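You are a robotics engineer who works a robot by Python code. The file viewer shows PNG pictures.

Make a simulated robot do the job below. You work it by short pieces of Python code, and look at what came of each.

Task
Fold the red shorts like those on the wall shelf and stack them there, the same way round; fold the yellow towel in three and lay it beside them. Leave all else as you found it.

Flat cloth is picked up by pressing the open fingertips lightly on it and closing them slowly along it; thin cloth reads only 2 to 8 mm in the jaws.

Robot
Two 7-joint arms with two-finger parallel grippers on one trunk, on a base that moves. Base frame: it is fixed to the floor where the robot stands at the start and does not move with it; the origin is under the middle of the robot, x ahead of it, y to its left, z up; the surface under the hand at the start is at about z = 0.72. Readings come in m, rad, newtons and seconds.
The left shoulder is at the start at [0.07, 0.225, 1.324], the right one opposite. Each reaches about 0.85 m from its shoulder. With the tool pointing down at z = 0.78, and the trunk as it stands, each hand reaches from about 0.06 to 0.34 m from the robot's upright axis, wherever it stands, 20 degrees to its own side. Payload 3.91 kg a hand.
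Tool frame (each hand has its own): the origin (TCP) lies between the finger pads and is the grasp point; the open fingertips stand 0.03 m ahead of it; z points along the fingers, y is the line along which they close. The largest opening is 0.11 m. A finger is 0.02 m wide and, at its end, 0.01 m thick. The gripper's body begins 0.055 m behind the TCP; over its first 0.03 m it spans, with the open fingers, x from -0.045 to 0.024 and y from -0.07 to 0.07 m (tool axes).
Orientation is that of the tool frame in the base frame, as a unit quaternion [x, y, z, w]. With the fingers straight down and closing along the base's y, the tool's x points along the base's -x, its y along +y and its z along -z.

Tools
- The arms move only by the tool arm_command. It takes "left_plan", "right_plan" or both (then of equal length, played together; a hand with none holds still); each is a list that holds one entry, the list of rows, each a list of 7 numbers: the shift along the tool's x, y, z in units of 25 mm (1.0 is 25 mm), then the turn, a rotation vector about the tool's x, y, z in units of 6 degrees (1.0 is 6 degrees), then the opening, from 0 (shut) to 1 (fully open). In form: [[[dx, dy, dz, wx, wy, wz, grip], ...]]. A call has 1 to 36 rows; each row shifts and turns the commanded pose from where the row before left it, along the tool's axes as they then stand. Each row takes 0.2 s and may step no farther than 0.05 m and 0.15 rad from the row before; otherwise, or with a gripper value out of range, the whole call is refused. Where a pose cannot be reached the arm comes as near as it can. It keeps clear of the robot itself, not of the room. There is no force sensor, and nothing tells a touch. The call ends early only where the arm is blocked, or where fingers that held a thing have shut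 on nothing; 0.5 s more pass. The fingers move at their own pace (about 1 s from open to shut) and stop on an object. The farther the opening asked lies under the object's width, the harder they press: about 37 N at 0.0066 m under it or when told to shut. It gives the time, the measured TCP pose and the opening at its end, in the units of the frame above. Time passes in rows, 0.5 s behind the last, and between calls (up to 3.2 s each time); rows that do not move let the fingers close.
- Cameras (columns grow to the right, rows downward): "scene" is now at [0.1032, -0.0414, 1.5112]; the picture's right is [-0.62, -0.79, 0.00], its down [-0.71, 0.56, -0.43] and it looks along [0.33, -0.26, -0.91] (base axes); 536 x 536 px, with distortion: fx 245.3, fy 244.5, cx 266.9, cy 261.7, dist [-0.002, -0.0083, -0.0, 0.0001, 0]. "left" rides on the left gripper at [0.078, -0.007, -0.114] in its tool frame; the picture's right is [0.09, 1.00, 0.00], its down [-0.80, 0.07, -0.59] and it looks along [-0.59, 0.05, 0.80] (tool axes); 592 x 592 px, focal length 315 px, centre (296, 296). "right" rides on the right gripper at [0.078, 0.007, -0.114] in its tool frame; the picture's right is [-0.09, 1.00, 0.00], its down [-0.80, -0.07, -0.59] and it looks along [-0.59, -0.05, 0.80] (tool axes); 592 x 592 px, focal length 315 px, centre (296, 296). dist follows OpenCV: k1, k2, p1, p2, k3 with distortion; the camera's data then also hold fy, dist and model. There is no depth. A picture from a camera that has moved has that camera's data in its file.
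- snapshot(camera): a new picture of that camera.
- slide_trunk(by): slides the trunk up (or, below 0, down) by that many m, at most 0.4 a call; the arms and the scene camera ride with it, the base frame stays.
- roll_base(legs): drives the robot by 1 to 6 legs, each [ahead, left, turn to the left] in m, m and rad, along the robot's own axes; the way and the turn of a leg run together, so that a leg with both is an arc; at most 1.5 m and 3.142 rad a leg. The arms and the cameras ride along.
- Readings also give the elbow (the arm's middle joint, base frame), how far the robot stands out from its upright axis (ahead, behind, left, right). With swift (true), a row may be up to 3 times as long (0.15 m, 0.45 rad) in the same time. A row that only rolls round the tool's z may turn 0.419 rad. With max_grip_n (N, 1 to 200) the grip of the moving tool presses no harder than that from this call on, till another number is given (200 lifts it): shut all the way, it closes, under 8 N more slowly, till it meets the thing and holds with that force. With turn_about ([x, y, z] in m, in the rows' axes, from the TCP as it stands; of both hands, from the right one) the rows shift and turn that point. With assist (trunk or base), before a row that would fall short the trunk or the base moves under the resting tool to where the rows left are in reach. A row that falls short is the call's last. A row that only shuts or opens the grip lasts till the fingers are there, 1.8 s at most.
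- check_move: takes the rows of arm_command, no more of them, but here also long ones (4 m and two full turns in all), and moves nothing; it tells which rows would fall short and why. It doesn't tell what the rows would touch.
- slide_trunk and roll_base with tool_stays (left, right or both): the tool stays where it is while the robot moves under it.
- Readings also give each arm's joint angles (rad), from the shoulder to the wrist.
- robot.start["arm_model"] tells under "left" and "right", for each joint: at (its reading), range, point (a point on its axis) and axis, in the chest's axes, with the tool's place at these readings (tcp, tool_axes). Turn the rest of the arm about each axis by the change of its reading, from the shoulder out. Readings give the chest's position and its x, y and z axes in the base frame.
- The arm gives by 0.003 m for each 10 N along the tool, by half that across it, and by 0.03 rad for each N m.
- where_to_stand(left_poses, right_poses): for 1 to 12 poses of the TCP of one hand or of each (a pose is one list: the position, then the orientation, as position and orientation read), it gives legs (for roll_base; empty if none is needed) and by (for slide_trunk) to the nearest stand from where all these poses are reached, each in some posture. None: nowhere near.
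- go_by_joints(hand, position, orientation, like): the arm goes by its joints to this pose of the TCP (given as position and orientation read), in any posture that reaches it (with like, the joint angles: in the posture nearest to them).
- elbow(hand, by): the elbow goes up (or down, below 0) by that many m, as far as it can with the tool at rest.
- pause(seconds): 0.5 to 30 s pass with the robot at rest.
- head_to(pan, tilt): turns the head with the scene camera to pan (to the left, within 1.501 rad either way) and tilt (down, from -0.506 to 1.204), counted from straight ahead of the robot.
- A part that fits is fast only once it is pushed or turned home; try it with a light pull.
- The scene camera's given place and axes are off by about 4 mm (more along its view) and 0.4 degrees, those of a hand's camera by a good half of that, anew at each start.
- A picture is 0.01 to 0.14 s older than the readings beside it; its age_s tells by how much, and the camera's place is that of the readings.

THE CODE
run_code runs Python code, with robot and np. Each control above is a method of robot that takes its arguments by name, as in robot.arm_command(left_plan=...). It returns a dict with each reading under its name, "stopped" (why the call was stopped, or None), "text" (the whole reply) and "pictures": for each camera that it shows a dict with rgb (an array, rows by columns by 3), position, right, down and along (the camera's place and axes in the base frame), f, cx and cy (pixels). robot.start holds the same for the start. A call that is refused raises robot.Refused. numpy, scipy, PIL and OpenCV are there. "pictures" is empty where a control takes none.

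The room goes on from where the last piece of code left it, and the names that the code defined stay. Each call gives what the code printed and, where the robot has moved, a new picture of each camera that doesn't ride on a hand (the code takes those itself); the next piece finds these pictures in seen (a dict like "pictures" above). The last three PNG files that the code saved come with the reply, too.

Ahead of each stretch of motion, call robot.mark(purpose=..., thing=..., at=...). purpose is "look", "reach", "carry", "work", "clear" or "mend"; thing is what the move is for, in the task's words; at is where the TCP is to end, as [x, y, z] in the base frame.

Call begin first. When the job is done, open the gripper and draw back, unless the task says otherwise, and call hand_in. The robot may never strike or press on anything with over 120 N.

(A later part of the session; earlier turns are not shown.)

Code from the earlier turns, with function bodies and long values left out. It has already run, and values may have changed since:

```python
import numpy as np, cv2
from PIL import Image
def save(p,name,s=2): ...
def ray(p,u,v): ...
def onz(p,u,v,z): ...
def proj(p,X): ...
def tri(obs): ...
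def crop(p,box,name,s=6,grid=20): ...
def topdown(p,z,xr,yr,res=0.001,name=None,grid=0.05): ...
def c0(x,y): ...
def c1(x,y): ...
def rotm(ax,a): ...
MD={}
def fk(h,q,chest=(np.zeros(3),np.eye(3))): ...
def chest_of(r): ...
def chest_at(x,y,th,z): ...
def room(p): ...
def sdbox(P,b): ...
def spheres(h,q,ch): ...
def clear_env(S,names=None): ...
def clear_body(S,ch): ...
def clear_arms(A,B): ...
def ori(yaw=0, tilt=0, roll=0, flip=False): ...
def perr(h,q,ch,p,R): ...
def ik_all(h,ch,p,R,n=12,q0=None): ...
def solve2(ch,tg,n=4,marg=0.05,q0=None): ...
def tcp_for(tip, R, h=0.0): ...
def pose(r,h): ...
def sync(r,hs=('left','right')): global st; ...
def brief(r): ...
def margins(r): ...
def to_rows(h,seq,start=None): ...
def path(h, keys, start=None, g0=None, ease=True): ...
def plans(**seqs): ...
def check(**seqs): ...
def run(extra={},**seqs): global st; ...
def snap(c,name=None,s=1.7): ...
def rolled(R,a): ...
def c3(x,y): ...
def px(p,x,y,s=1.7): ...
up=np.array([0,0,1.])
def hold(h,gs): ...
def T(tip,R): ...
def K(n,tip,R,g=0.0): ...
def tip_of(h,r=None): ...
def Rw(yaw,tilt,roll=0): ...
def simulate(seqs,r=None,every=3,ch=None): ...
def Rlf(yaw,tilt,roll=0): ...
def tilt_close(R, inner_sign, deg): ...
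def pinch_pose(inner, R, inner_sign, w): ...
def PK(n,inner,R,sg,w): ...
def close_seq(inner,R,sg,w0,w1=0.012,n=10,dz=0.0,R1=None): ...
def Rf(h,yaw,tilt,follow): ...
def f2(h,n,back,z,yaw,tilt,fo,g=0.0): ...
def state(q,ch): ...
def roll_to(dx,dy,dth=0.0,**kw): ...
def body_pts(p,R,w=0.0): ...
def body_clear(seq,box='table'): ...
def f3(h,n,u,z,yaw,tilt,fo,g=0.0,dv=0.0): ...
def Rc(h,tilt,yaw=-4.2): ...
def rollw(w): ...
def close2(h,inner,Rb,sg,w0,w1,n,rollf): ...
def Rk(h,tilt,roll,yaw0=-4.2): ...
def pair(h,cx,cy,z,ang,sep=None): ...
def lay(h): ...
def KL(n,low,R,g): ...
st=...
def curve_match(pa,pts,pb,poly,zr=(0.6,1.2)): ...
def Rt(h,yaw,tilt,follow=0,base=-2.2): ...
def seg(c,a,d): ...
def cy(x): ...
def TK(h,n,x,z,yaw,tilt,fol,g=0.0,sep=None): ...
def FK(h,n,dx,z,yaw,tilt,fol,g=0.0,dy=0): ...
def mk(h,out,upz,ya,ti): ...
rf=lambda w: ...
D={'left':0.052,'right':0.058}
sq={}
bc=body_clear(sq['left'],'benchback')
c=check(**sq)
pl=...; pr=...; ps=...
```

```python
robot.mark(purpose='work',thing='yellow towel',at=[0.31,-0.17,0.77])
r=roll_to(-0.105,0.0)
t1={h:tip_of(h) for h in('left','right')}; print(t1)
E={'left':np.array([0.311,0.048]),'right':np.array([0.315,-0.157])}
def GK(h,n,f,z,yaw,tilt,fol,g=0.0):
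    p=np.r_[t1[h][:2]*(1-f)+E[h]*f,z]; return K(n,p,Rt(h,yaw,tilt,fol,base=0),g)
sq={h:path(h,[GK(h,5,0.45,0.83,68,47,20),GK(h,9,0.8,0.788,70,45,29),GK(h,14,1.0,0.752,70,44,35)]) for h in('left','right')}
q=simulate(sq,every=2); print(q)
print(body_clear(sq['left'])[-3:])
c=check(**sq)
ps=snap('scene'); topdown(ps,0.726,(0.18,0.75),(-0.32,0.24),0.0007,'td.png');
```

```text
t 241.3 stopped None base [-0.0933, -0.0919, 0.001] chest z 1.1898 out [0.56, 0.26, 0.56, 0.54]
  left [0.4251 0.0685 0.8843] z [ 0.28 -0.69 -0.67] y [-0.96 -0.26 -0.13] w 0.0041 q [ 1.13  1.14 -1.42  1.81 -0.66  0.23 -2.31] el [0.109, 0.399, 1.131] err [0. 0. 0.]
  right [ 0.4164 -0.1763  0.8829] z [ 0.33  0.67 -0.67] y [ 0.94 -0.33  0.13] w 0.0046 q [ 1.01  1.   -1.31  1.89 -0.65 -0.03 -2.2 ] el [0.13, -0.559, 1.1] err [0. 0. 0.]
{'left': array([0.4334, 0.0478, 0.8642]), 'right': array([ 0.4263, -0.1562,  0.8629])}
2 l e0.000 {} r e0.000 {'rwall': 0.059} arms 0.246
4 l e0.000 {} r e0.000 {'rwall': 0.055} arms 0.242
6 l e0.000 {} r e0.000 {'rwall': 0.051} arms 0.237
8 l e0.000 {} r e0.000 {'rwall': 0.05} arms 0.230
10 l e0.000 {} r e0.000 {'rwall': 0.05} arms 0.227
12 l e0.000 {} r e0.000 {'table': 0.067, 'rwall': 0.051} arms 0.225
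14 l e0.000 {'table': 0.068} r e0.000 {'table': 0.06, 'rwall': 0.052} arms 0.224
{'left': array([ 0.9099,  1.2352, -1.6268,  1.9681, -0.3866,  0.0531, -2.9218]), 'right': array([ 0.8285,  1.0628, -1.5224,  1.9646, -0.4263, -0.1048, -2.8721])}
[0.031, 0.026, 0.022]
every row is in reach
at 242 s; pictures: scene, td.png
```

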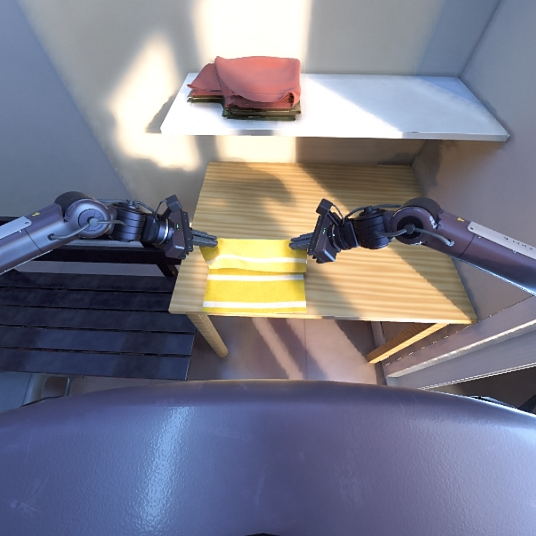

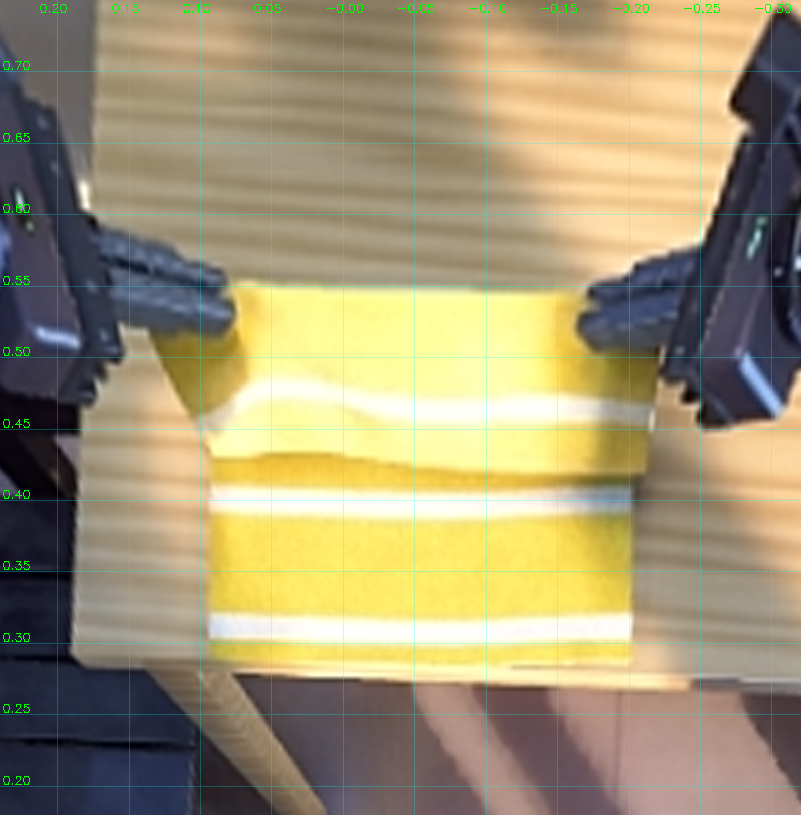

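```python
assert 'every row is in reach' in c['text']
r=run(**sq)
ps=snap('scene'); pl=snap('left','l.png'); pr=snap('right','r.png')
topdown(ps,0.732,(0.18,0.6),(-0.32,0.24),0.0007,'td.png');
```

```text
t 245.2 stopped None base [-0.0933, -0.0918, 0.001] chest z 1.1898 out [0.45, 0.26, 0.57, 0.55]
  left [0.3036 0.0678 0.7741] z [ 0.24 -0.65 -0.72] y [-0.91  0.11 -0.4 ] w 0.0041 q [ 0.88  1.25 -1.6   1.98 -0.39  0.05 -2.93] el [0.066, 0.413, 1.117] err [-0.3  0.2  0.5]
  right [ 0.3076 -0.1766  0.7738] z [ 0.24  0.65 -0.72] y [0.91 0.11 0.4 ] w 0.0046 q [ 0.82  1.06 -1.51  1.98 -0.43 -0.12 -2.88] el [0.097, -0.568, 1.079] err [-0.3 -0.   0.2]
at 245 s; pictures: scene, l.png, r.png, td.png
```

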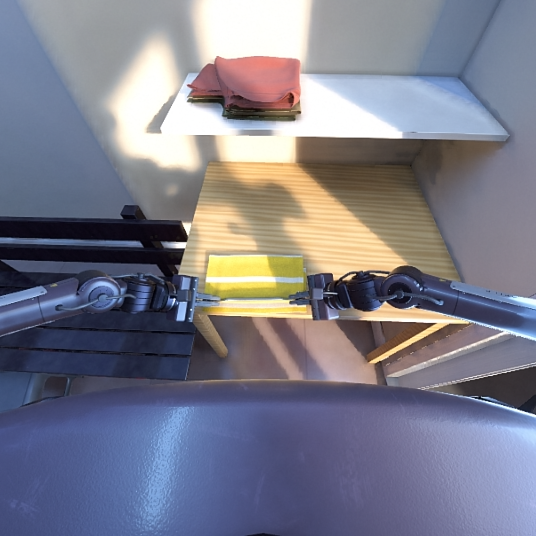

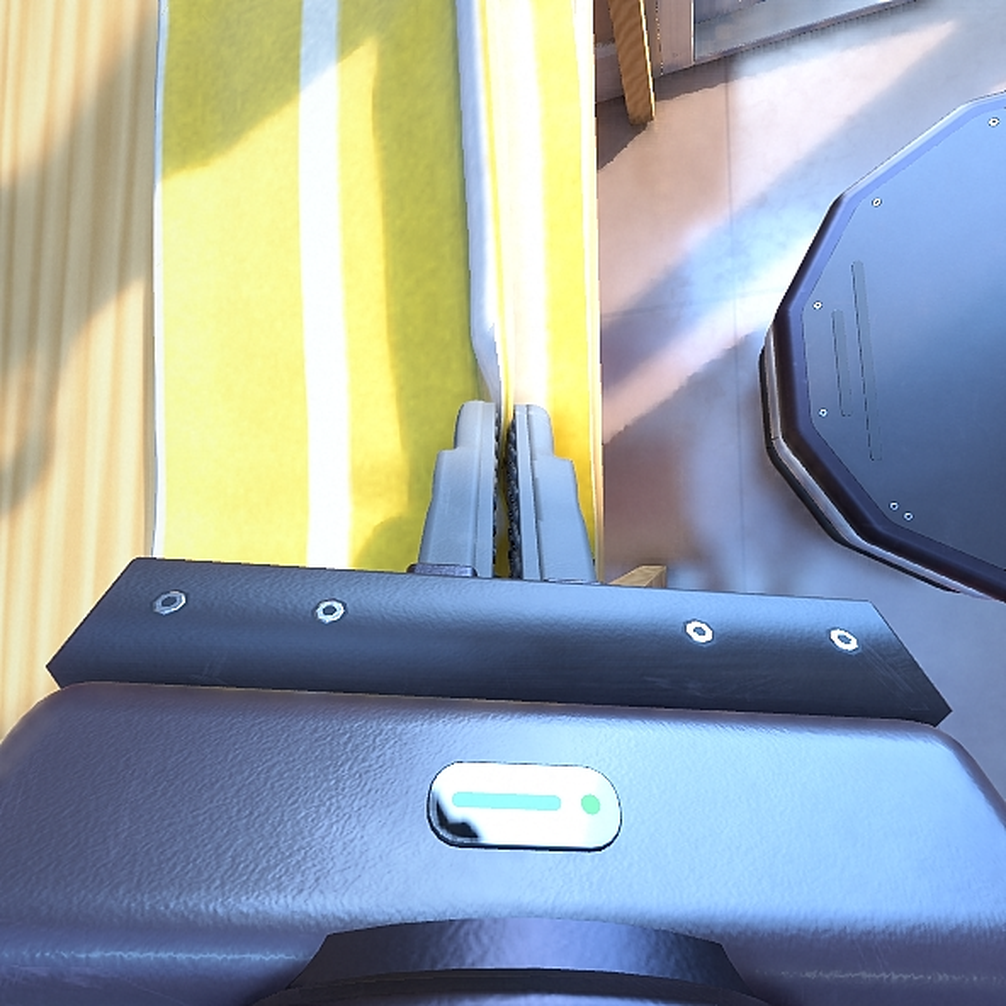

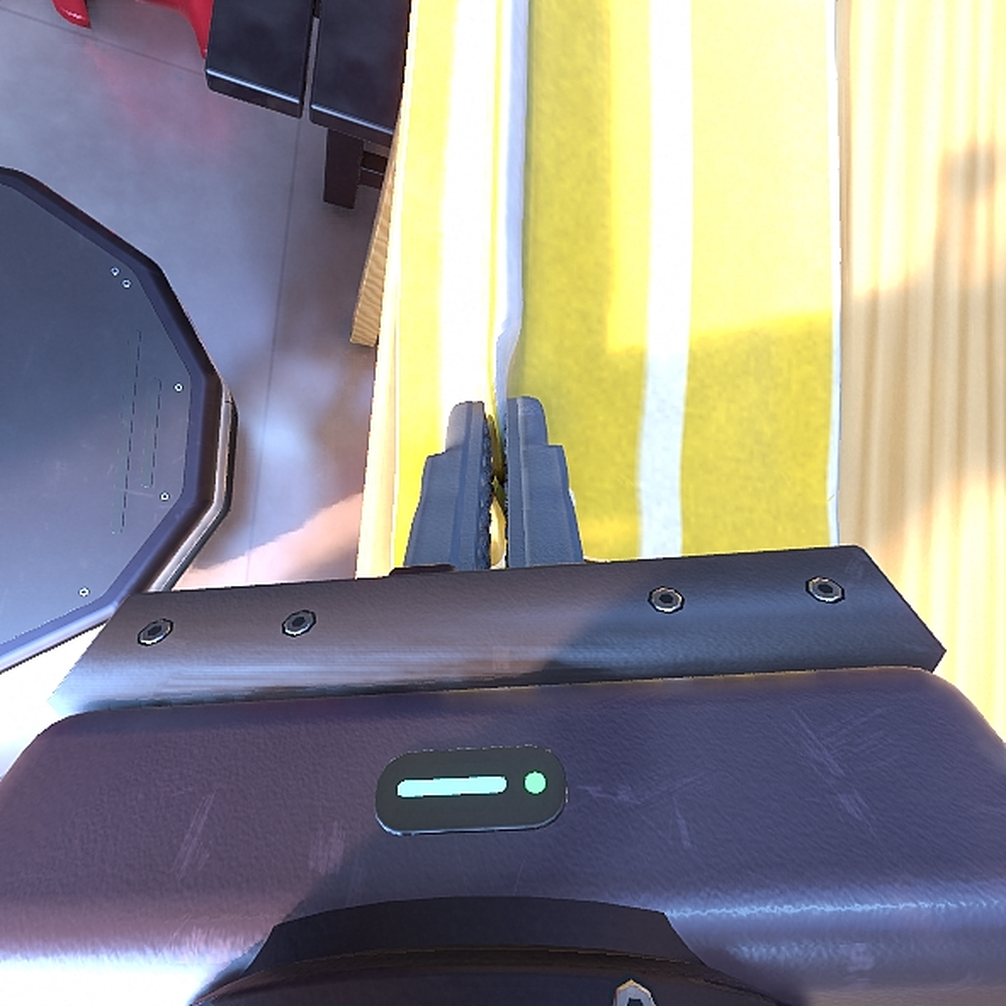

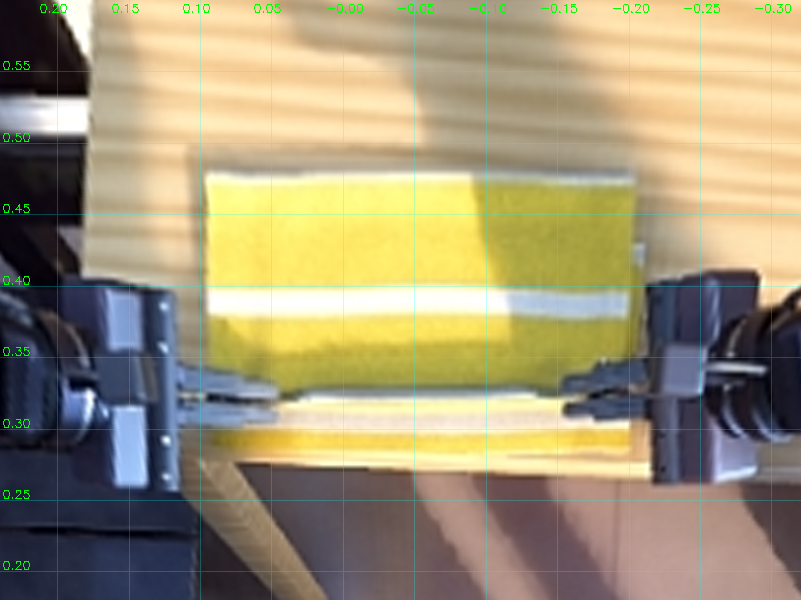

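```python
def HK(h,n,x,z,g,fol=35,ti=44,dy=0):
    return K(n,[x,E[h][1]+dy,z],Rt(h,70,ti,fol,base=0),g)
XE={'left':0.291,'right':0.297}
sq={}
for h in('left','right'):
    x=XE[h]
    sq[h]=path(h,[HK(h,4,x,0.747,0.0),HK(h,5,x-0.001,0.747,0.3),HK(h,9,x-0.016,0.746,0.34,fol=33),HK(h,12,x-0.030,0.750,0.36,fol=30,ti=42)],ease=False)
simulate(sq,every=3); print(body_clear(sq['left']))
c=check(**sq)
if 'every row is in reach' in c['text']:
    robot.mark(purpose='work',thing='yellow towel',at=[float(v) for v in sq['right'][-1][0]])
    r=run(**sq)
    robot.mark(purpose='clear',thing='yellow towel',at=[float(v) for v in sq['right'][-1][0]+up*0.09])
    r=robot.slide_trunk(by=0.09); sync(r); brief(r)
    ps=snap('scene'); pl=snap('left','l.png'); pr=snap('right','r.png')
    topdown(ps,0.732,(0.18,0.6),(-0.32,0.24),0.0007,'td.png');
```

```text
3 l e0.000 {} r e0.000 {'table': 0.062, 'rwall': 0.049} arms 0.224
6 l e0.000 {} r e0.000 {'table': 0.065, 'rwall': 0.047} arms 0.224
9 l e0.000 {} r e0.000 {'rwall': 0.044} arms 0.224
12 l e0.000 {} r e0.000 {'rwall': 0.041} arms 0.213
[0.02, 0.019, 0.018, 0.019, 0.026, 0.028, 0.031, 0.031, 0.031, 0.031, 0.032, 0.034]
every row is in reach
t 248.8 stopped None base [-0.0933, -0.0918, 0.001] chest z 1.1898 out [0.4, 0.26, 0.58, 0.55]
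  left [0.2535 0.0675 0.7724] z [ 0.23 -0.63 -0.74] y [-0.94  0.06 -0.34] w 0.0389 q [ 0.82  1.34 -1.63  2.11 -0.34 -0.04 -2.89] el [0.043, 0.421, 1.128] err [-0.6  0.6  0.1]
  right [ 0.26   -0.1759  0.7726] z [ 0.22  0.63 -0.75] y [0.94 0.06 0.33] w 0.0408 q [ 0.75  1.13 -1.53  2.1  -0.4  -0.22 -2.81] el [0.0791, -0.578, 1.083] err [-0.1 -0.   0.3]
t 250.4 stopped None base [-0.0933, -0.0918, 0.001] chest z 1.2804 out [0.4, 0.26, 0.58, 0.55]
  left [0.2542 0.0676 0.8615] z [ 0.23 -0.63 -0.74] y [-0.94  0.06 -0.34] w 0.0389 q [ 0.84  1.33 -1.66  2.1  -0.33 -0.03 -2.89] el [0.045, 0.421, 1.219] err [0. 0. 0.]
  right [ 0.2604 -0.1755  0.8624] z [ 0.22  0.63 -0.75] y [0.94 0.06 0.33] w 0.0408 q [ 0.77  1.12 -1.55  2.1  -0.39 -0.22 -2.81] el [0.08, -0.578, 1.175] err [0. 0. 0.]
at 250 s; pictures: scene, l.png, r.png, td.png
```

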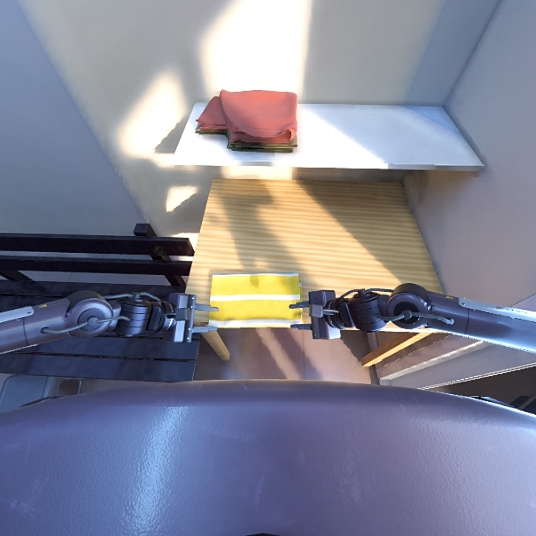

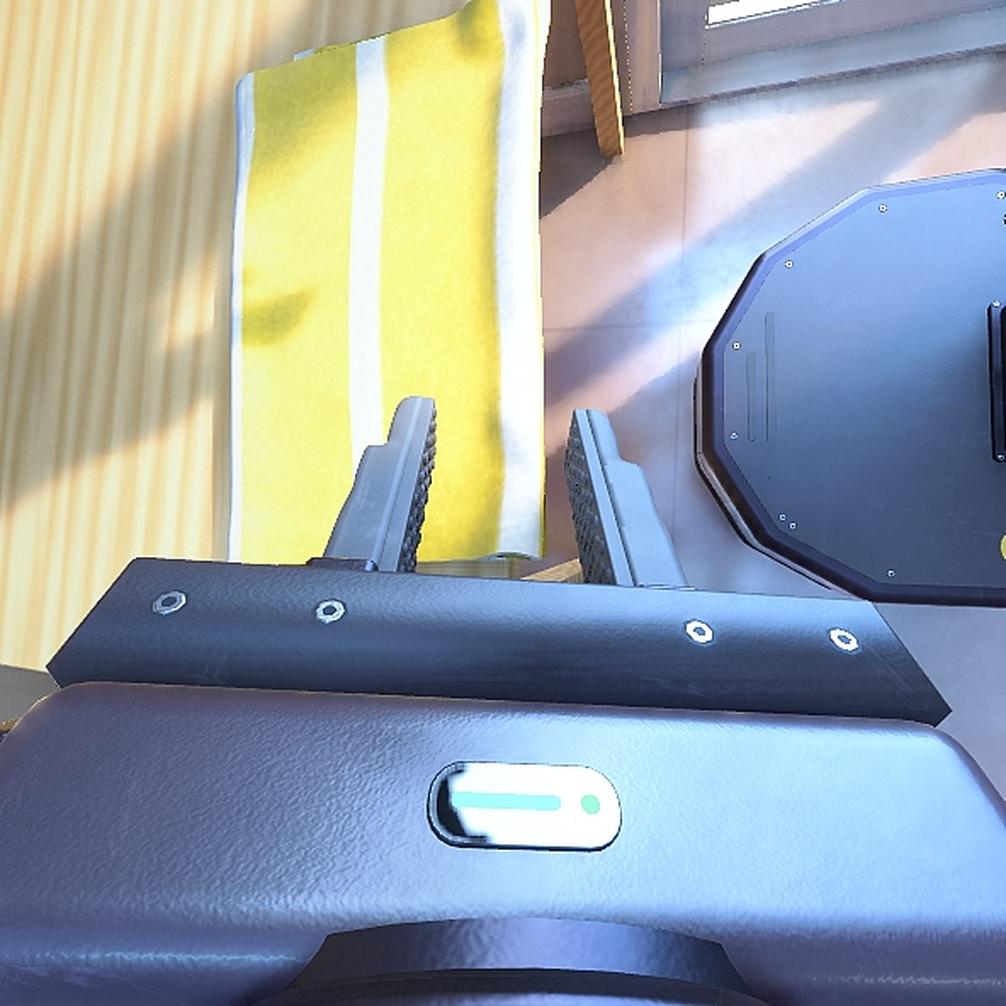

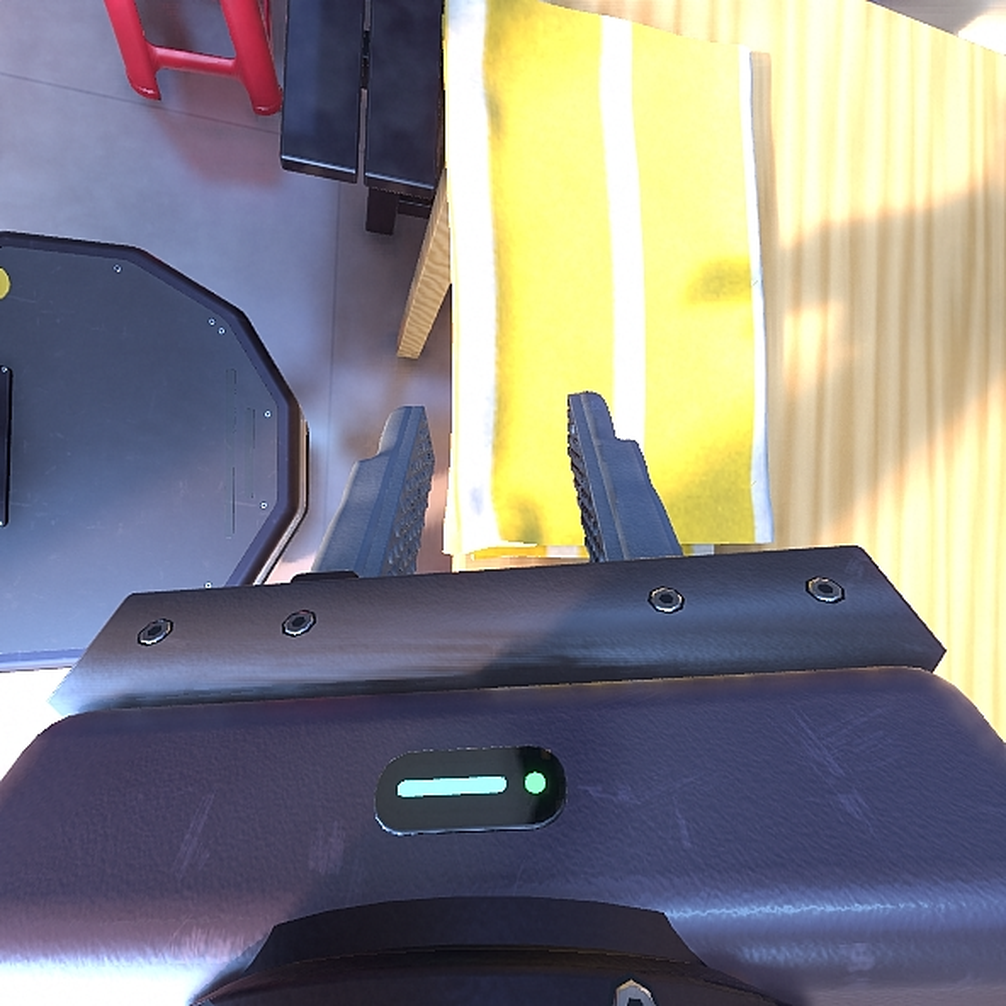

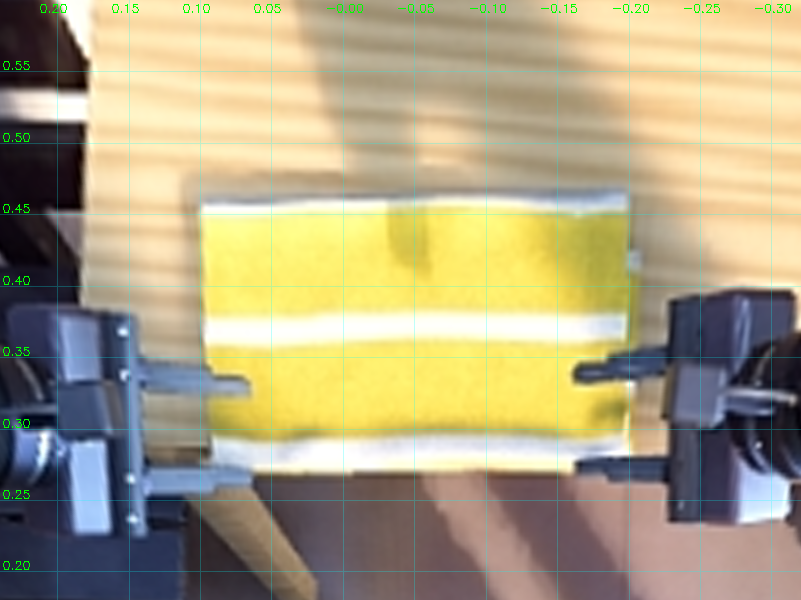

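```python
a=topdown(pl,0.73,(0.22,0.50),(-0.05,0.15),0.0005,None,0.02); b=topdown(pr,0.73,(0.22,0.50),(-0.25,-0.05),0.0005,None,0.02)
Image.fromarray(np.hstack([a,b])).save('td.png')
crop(pl,(240,290,350,350),'c.png',8); crop(pr,(245,290,365,345),'c2.png',8)
print(MD['right']['rng'], st['chest position'])
p,R,pts,axs=fk('right',np.array(st['right_joint angles']),chest_of(st)); print(np.round(pts,3))
```

```text
[[-1.1519  2.9671]
 [-0.4014  2.5656]
 [-2.5656  2.5656]
 [ 0.0349  2.5133]
 [-1.4661  1.4661]
 [-2.0071  2.0071]
 [-3.002   3.002 ]] [-0.0883, -0.09, 1.2804]
[[-0.023 -0.242  1.281]
 [-0.023 -0.312  1.281]
 [ 0.004 -0.394  1.253]
 [ 0.08  -0.574  1.176]
 [ 0.207 -0.35   1.053]
 [ 0.214 -0.292  1.005]
 [ 0.227 -0.258  0.964]]
at 250 s; pictures: td.png, c.png, c2.png
```

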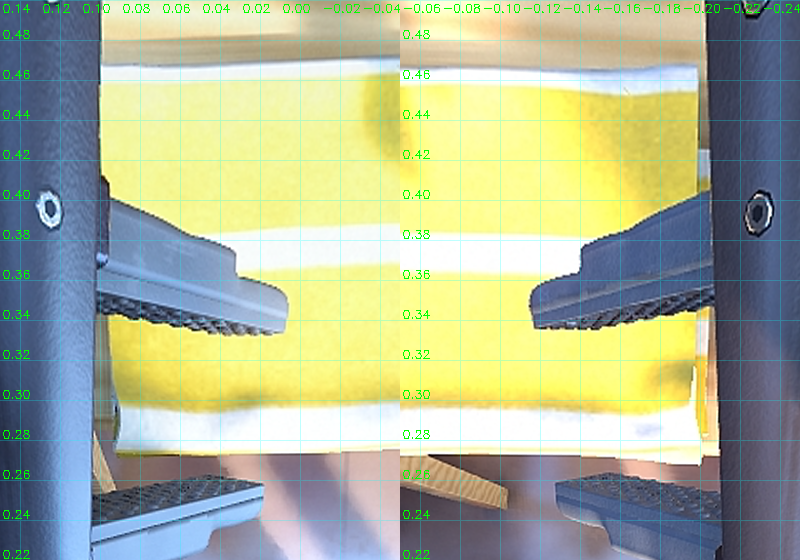

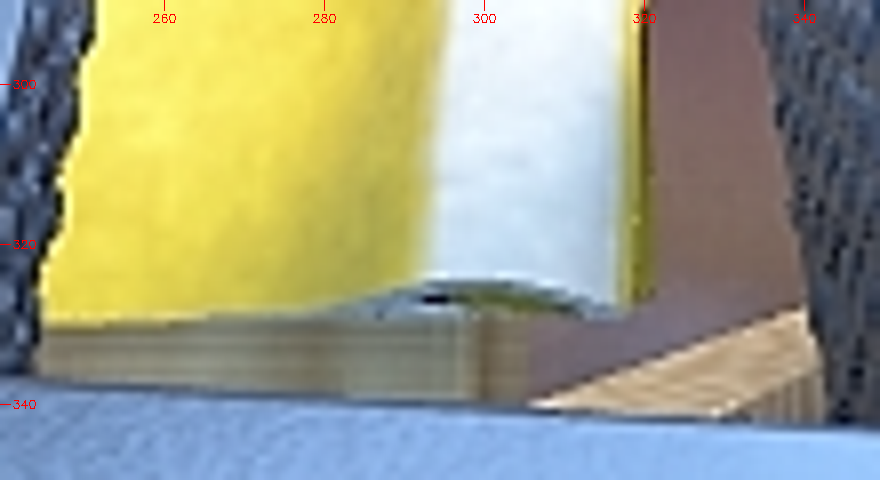

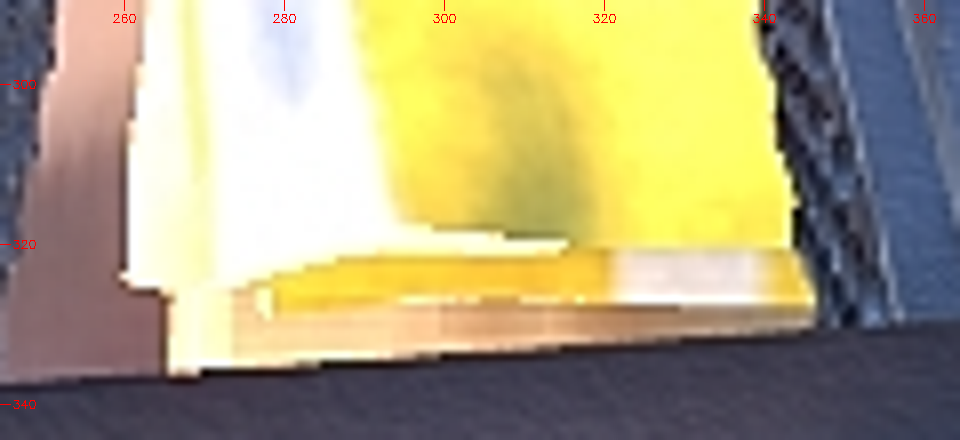

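```python
INN={'left':np.array([0.301,0.056,0.7322]),'right':np.array([0.299,-0.163,0.7322])}
RP={h:Rt(h,74,42,28,base=0) for h in('left','right')}
SGI={h:(1 if RP[h][0,1]>0 else -1) for h in RP}   # inner finger = far side
print(SGI,RP['left'][:,1],RP['right'][:,1])
sq={}
for h in('left','right'):
    cs=close_seq(INN[h],RP[h],SGI[h],0.052,0.012,7)
    p,R,_=cs[0]
    sq[h]=path(h,[(6,p+np.array([-0.004,0,0.022]),R,0.052/0.11),(10,p,R,0.052/0.11)])+cs
q=simulate(sq,every=5); print(q)
print(body_clear(sq['left'])[-9:])
c=check(**sq)
if 'every row is in reach' in c['text']:
    robot.mark(purpose='mend',thing='yellow towel',at=[float(v) for v in sq['right'][-1][0]])
    r=run(**sq)
    ps=snap('scene'); pl=snap('left','l.png'); pr=snap('right','r.png')
    topdown(ps,0.732,(0.18,0.6),(-0.32,0.24),0.0007,'td.png');
```

```text
{'left': -1, 'right': 1} [-0.9449  0.092  -0.3141] [0.9449 0.092  0.3141]
5 l e0.000 {} r e0.000 {'rwall': 0.065} arms 0.222
10 l e0.000 {'table': 0.068} r e0.000 {'table': 0.067} arms 0.223
15 l e0.000 {} r e0.000 {'table': 0.063} arms 0.221
19 l e0.000 {'table': 0.068} r e0.000 {'table': 0.06} arms 0.219
{'left': array([ 0.7758,  1.036 , -1.7055,  1.6753, -0.2709,  0.1158, -2.9651]), 'right': array([ 0.6977,  0.8973, -1.6069,  1.6854, -0.3066, -0.033 , -2.9493])}
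[0.014, 0.014, 0.014, 0.014, 0.014, 0.014, 0.014, 0.01, 0.01]
every row is in reach
t 255.1 stopped None base [-0.0933, -0.0918, 0.001] chest z 1.2804 out [0.43, 0.26, 0.54, 0.52]
  left [0.2864 0.0683 0.7597] z [ 0.18 -0.65 -0.74] y [-0.95  0.09 -0.31] w 0.0046 q [ 0.76  1.05 -1.69  1.69 -0.28  0.12 -2.97] el [0.091, 0.385, 1.158] err [-0.7  0.1  1.2]
  right [ 0.285  -0.1751  0.7603] z [ 0.19  0.65 -0.74] y [0.94 0.08 0.32] w 0.0041 q [ 0.69  0.91 -1.6   1.7  -0.3  -0.04 -2.95] el [0.104, -0.539, 1.125] err [-0.1  0.1  1.8]
at 255 s; pictures: scene, l.png, r.png, td.png
```

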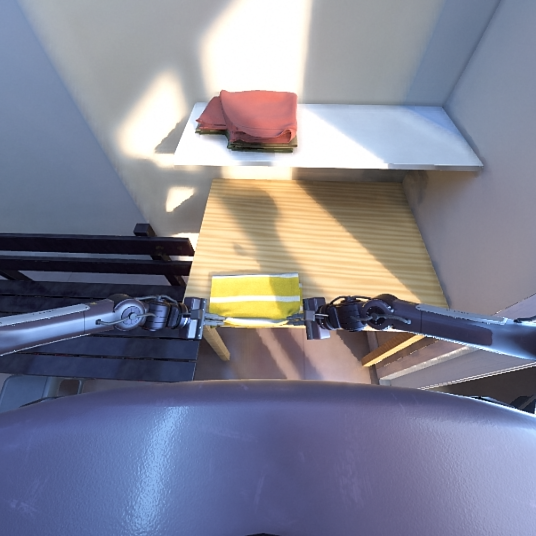

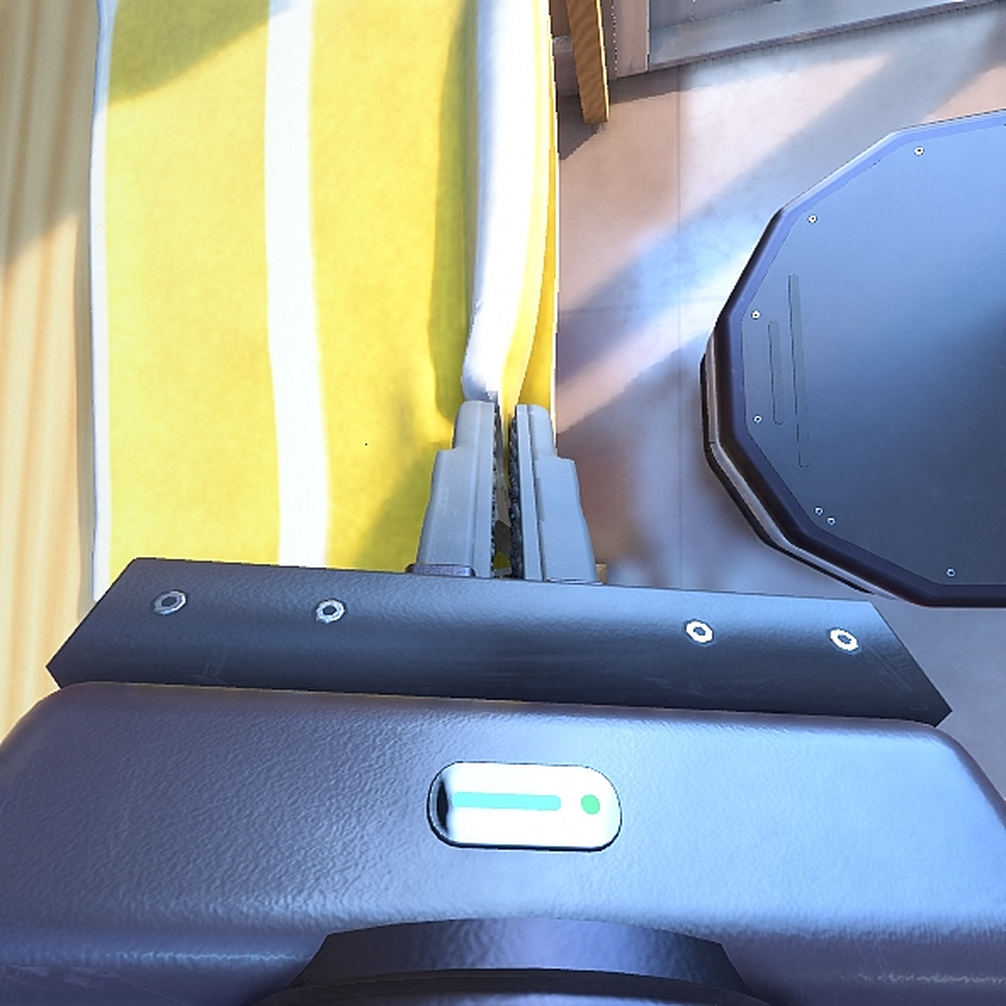

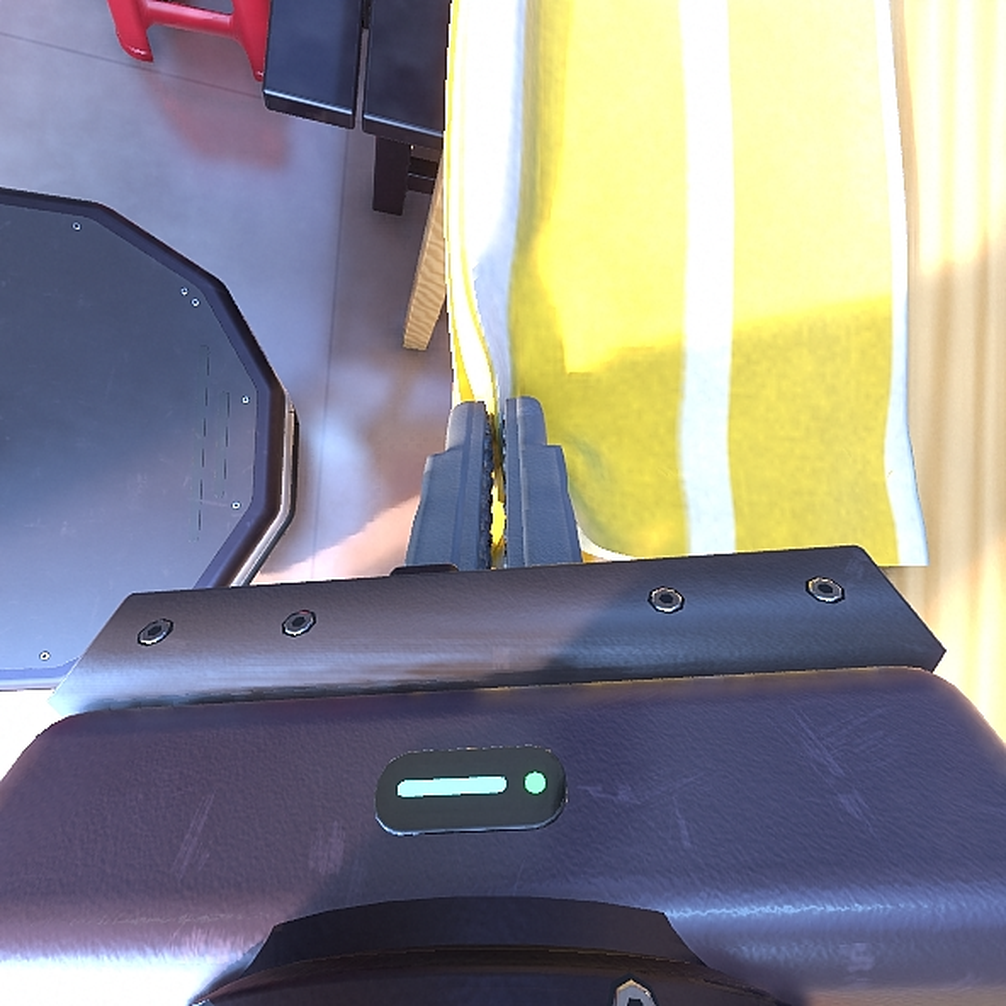

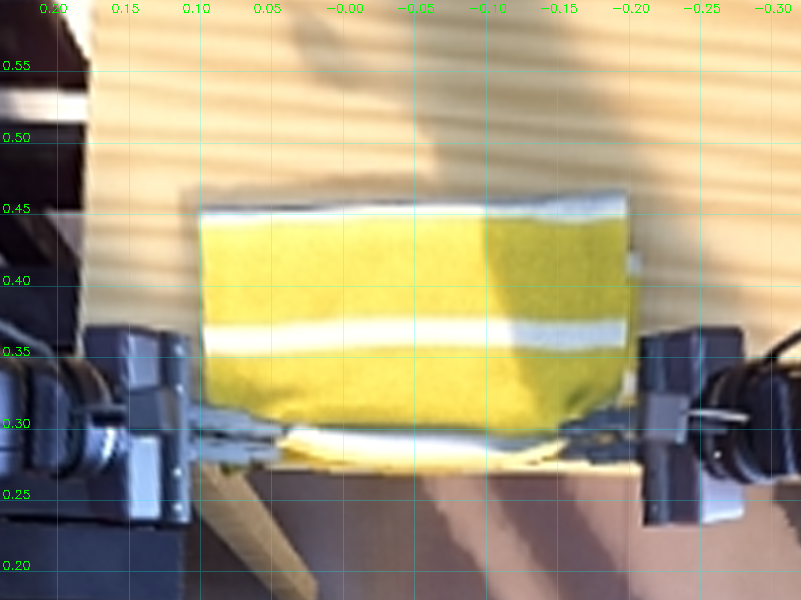

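```python
t1={h:tip_of(h) for h in('left','right')}; print(t1)
YY={'left':0.049,'right':-0.1555}
def MK(h,n,x,z,yaw,tilt,fol,g=0.0): return K(n,[x,YY[h],z],Rt(h,yaw,tilt,fol,base=0),g)
sq={h:path(h,[MK(h,4,0.318,0.785,74,42,24),MK(h,9,0.385,0.848,74,43,14),MK(h,15,0.480,0.882 if h=='left' else 0.877,76,44,0)]) for h in('left','right')}
q=simulate(sq,every=3)
c=check(**sq)
if 'every row is in reach' in c['text']:
    robot.mark(purpose='mend',thing='yellow towel',at=[float(v) for v in sq['right'][-1][0]])
    r=run(**sq)
    ps=snap('scene'); pl=snap('left','l.png'); pr=snap('right','r.png')
    topdown(ps,0.726,(0.18,0.7),(-0.32,0.24),0.0007,'td.png');
```

```text
{'left': array([0.2919, 0.0489, 0.7374]), 'right': array([ 0.2907, -0.1556,  0.7382])}
3 l e0.000 {} r e0.000 {} arms 0.219
6 l e0.000 {} r e0.000 {} arms 0.221
9 l e0.000 {} r e0.000 {} arms 0.228
12 l e0.000 {} r e0.000 {} arms 0.236
15 l e0.000 {} r e0.000 {} arms 0.243
every row is in reach
t 258.6 stopped None base [-0.0933, -0.0918, 0.001] chest z 1.2804 out [0.62, 0.26, 0.51, 0.48]
  left [0.475  0.0697 0.9043] z [ 0.17 -0.67 -0.72] y [-0.97 -0.24  0.  ] w 0.0043 q [ 1.12  0.86 -1.45  1.38 -0.78  0.34 -2.41] el [0.168, 0.349, 1.19] err [0.  0.5 0.7]
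  right [ 0.4748 -0.1766  0.8995] z [ 0.18  0.67 -0.72] y [ 0.97 -0.25  0.  ] w 0.0041 q [ 1.04  0.72 -1.35  1.39 -0.79  0.19 -2.37] el [0.185, -0.5, 1.164] err [-0.2 -0.9  0.9]
at 259 s; pictures: scene, l.png, r.png, td.png
```

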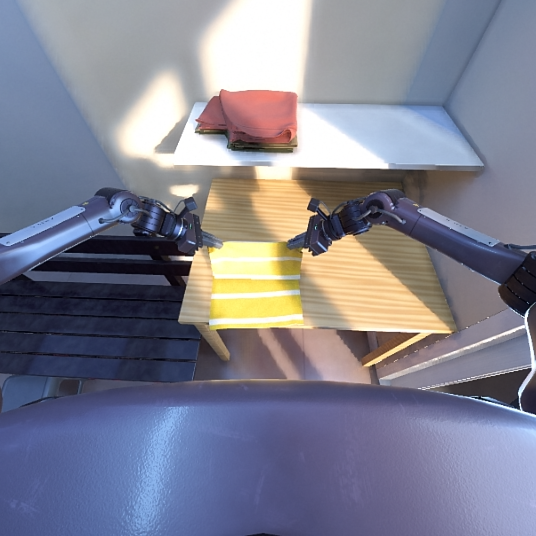

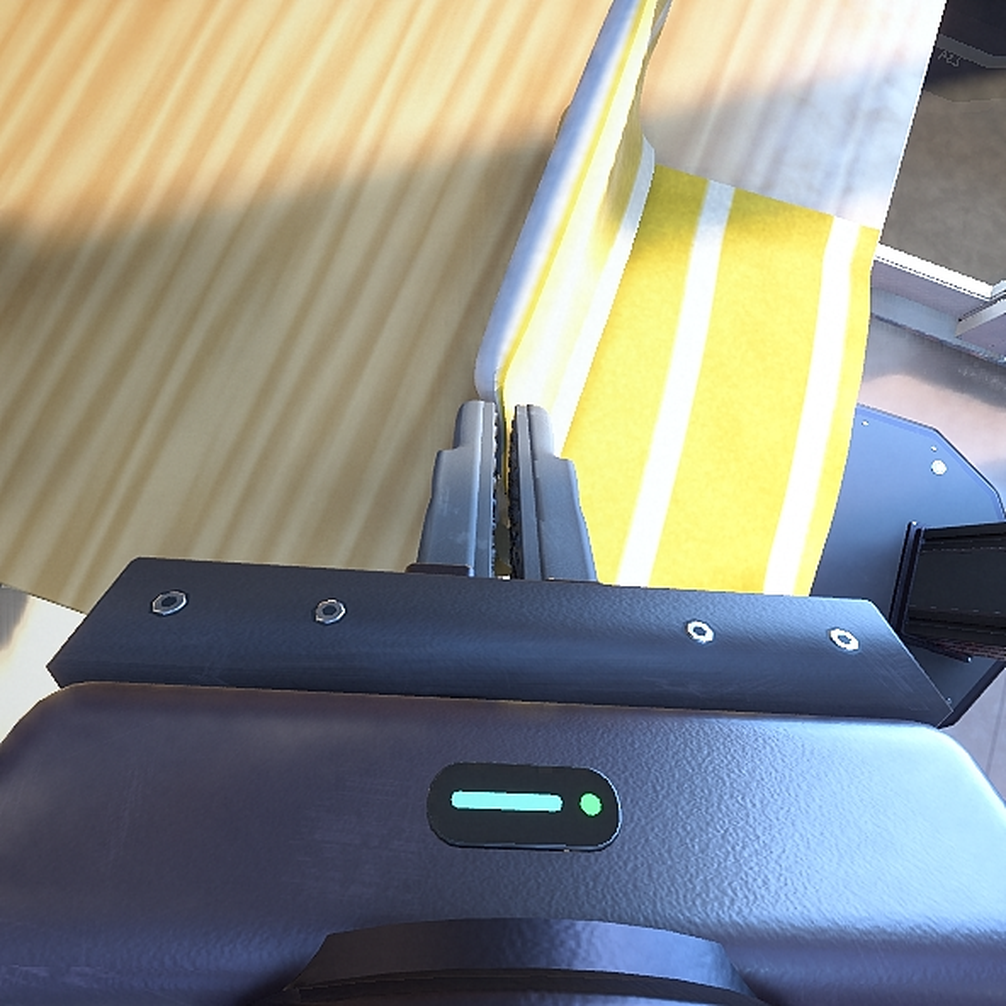

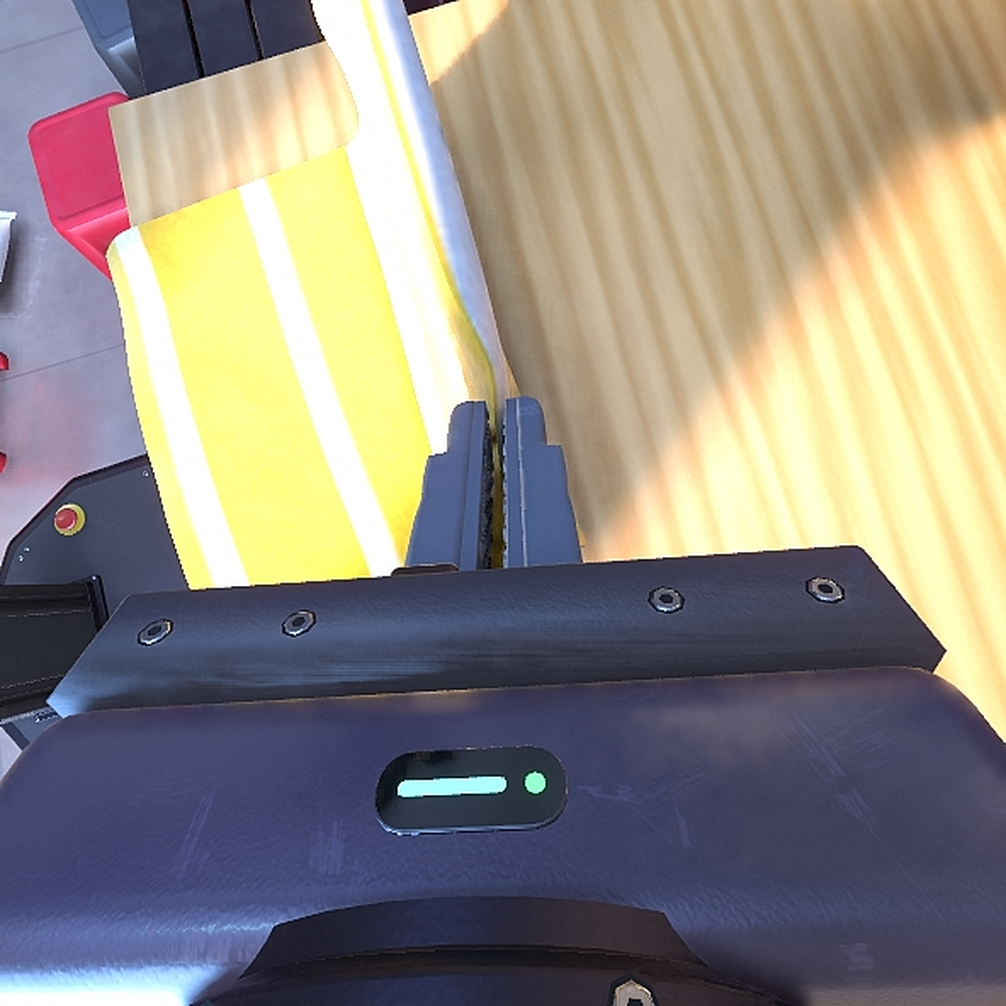

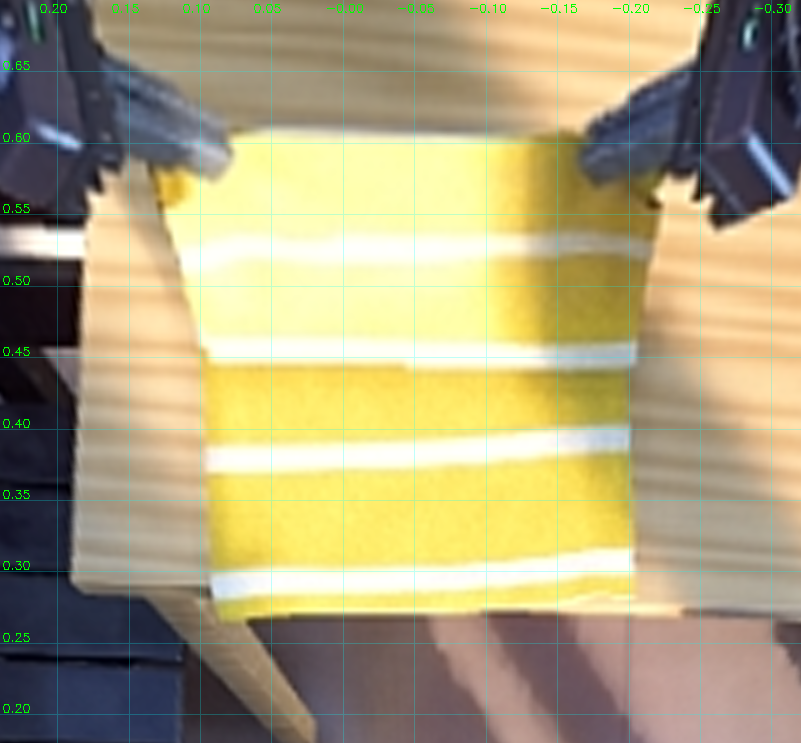

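```python
crop(ps,(195,230,320,335),'c.png',8); crop(pl,(340,40,440,130),'c2.png',9); crop(pr,(160,0,260,120),'c3.png',8)
```

```text
at 259 s; pictures: c.png, c2.png, c3.png
```

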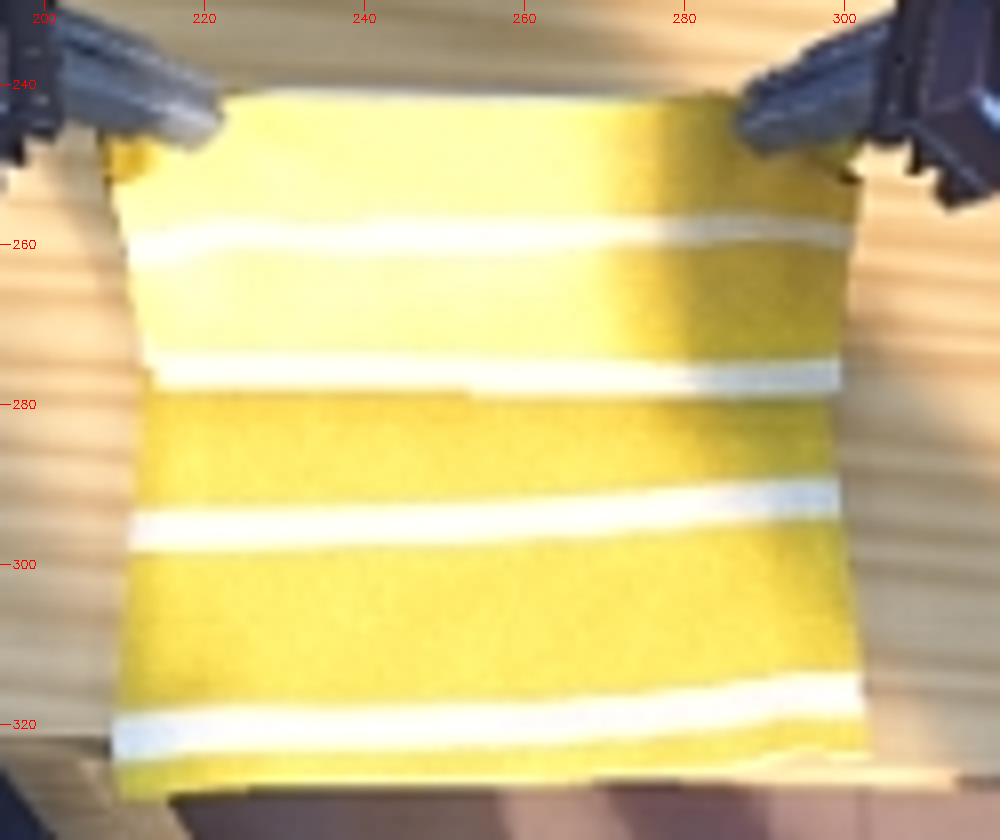

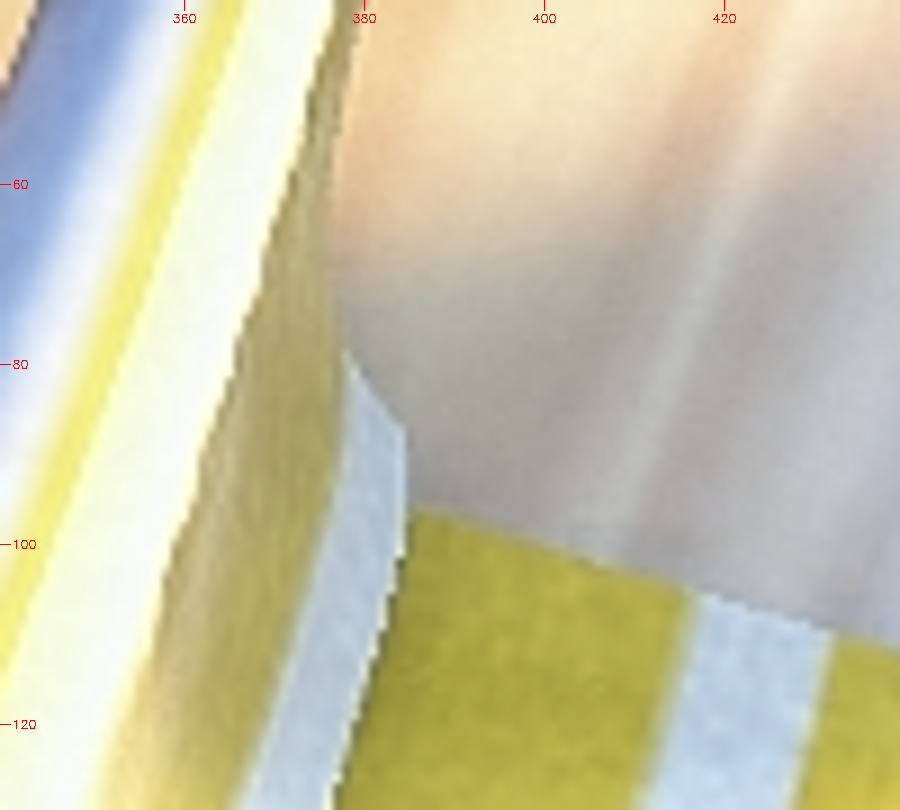

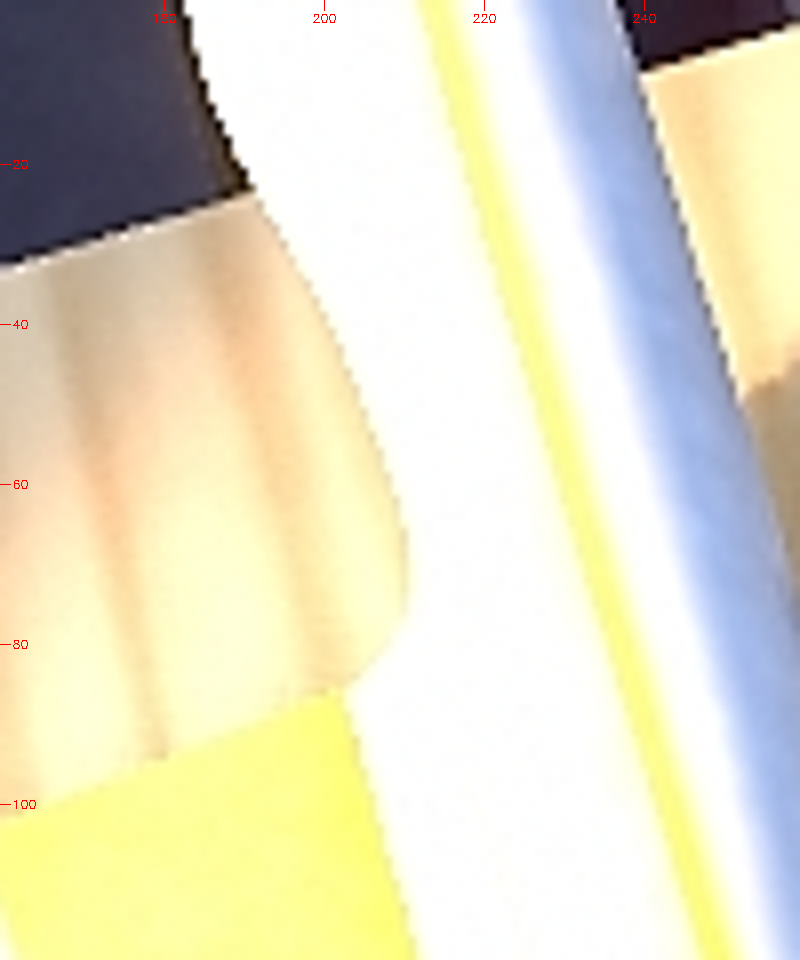

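```python
for nm,o in [('hem R corner',[(ps,299.5,278.5),(pl,384.3,87)]),('hem R white top',[(ps,299.5,274.3),(pl,377.5,77.5)]),('S5 R far',[(ps,299,289),(pl,416.5,105)]),('hem L corner',[(ps,213.8,278),(pr,202,85.5)]),('S5 L far',[(ps,211,293.3),px(pr,265,177)]),('S1 R low',[(ps,300.8,260.3),(pl,378.5,42)])]:
    X,e=tri(o); print(nm,X.round(4),np.round(e,4))
print(onz(ps,209.5,329,0.72),onz(ps,303,324,0.724), tip_of('left'),tip_of('right'))
```

```text
hem R corner [ 0.4461 -0.2056  0.7258] [0.0019 0.0019]
hem R white top [ 0.4573 -0.2052  0.7354] [0.0016 0.0016]
S5 R far [ 0.4058 -0.2007  0.7231] [0.0008 0.0008]
hem L corner [0.4452 0.0935 0.7302] [0.0009 0.0009]
S5 L far [0.3895 0.0974 0.7235] [0.0004 0.0004]
S1 R low [ 0.4749 -0.2011  0.7849] [0.0067 0.0067]
[0.2686 0.088  0.72  ] [ 0.2828 -0.2038  0.724 ] [0.48   0.0495 0.8827] [ 0.4801 -0.1564  0.878 ]
at 259 s; pictures: none, as the robot has not moved
```

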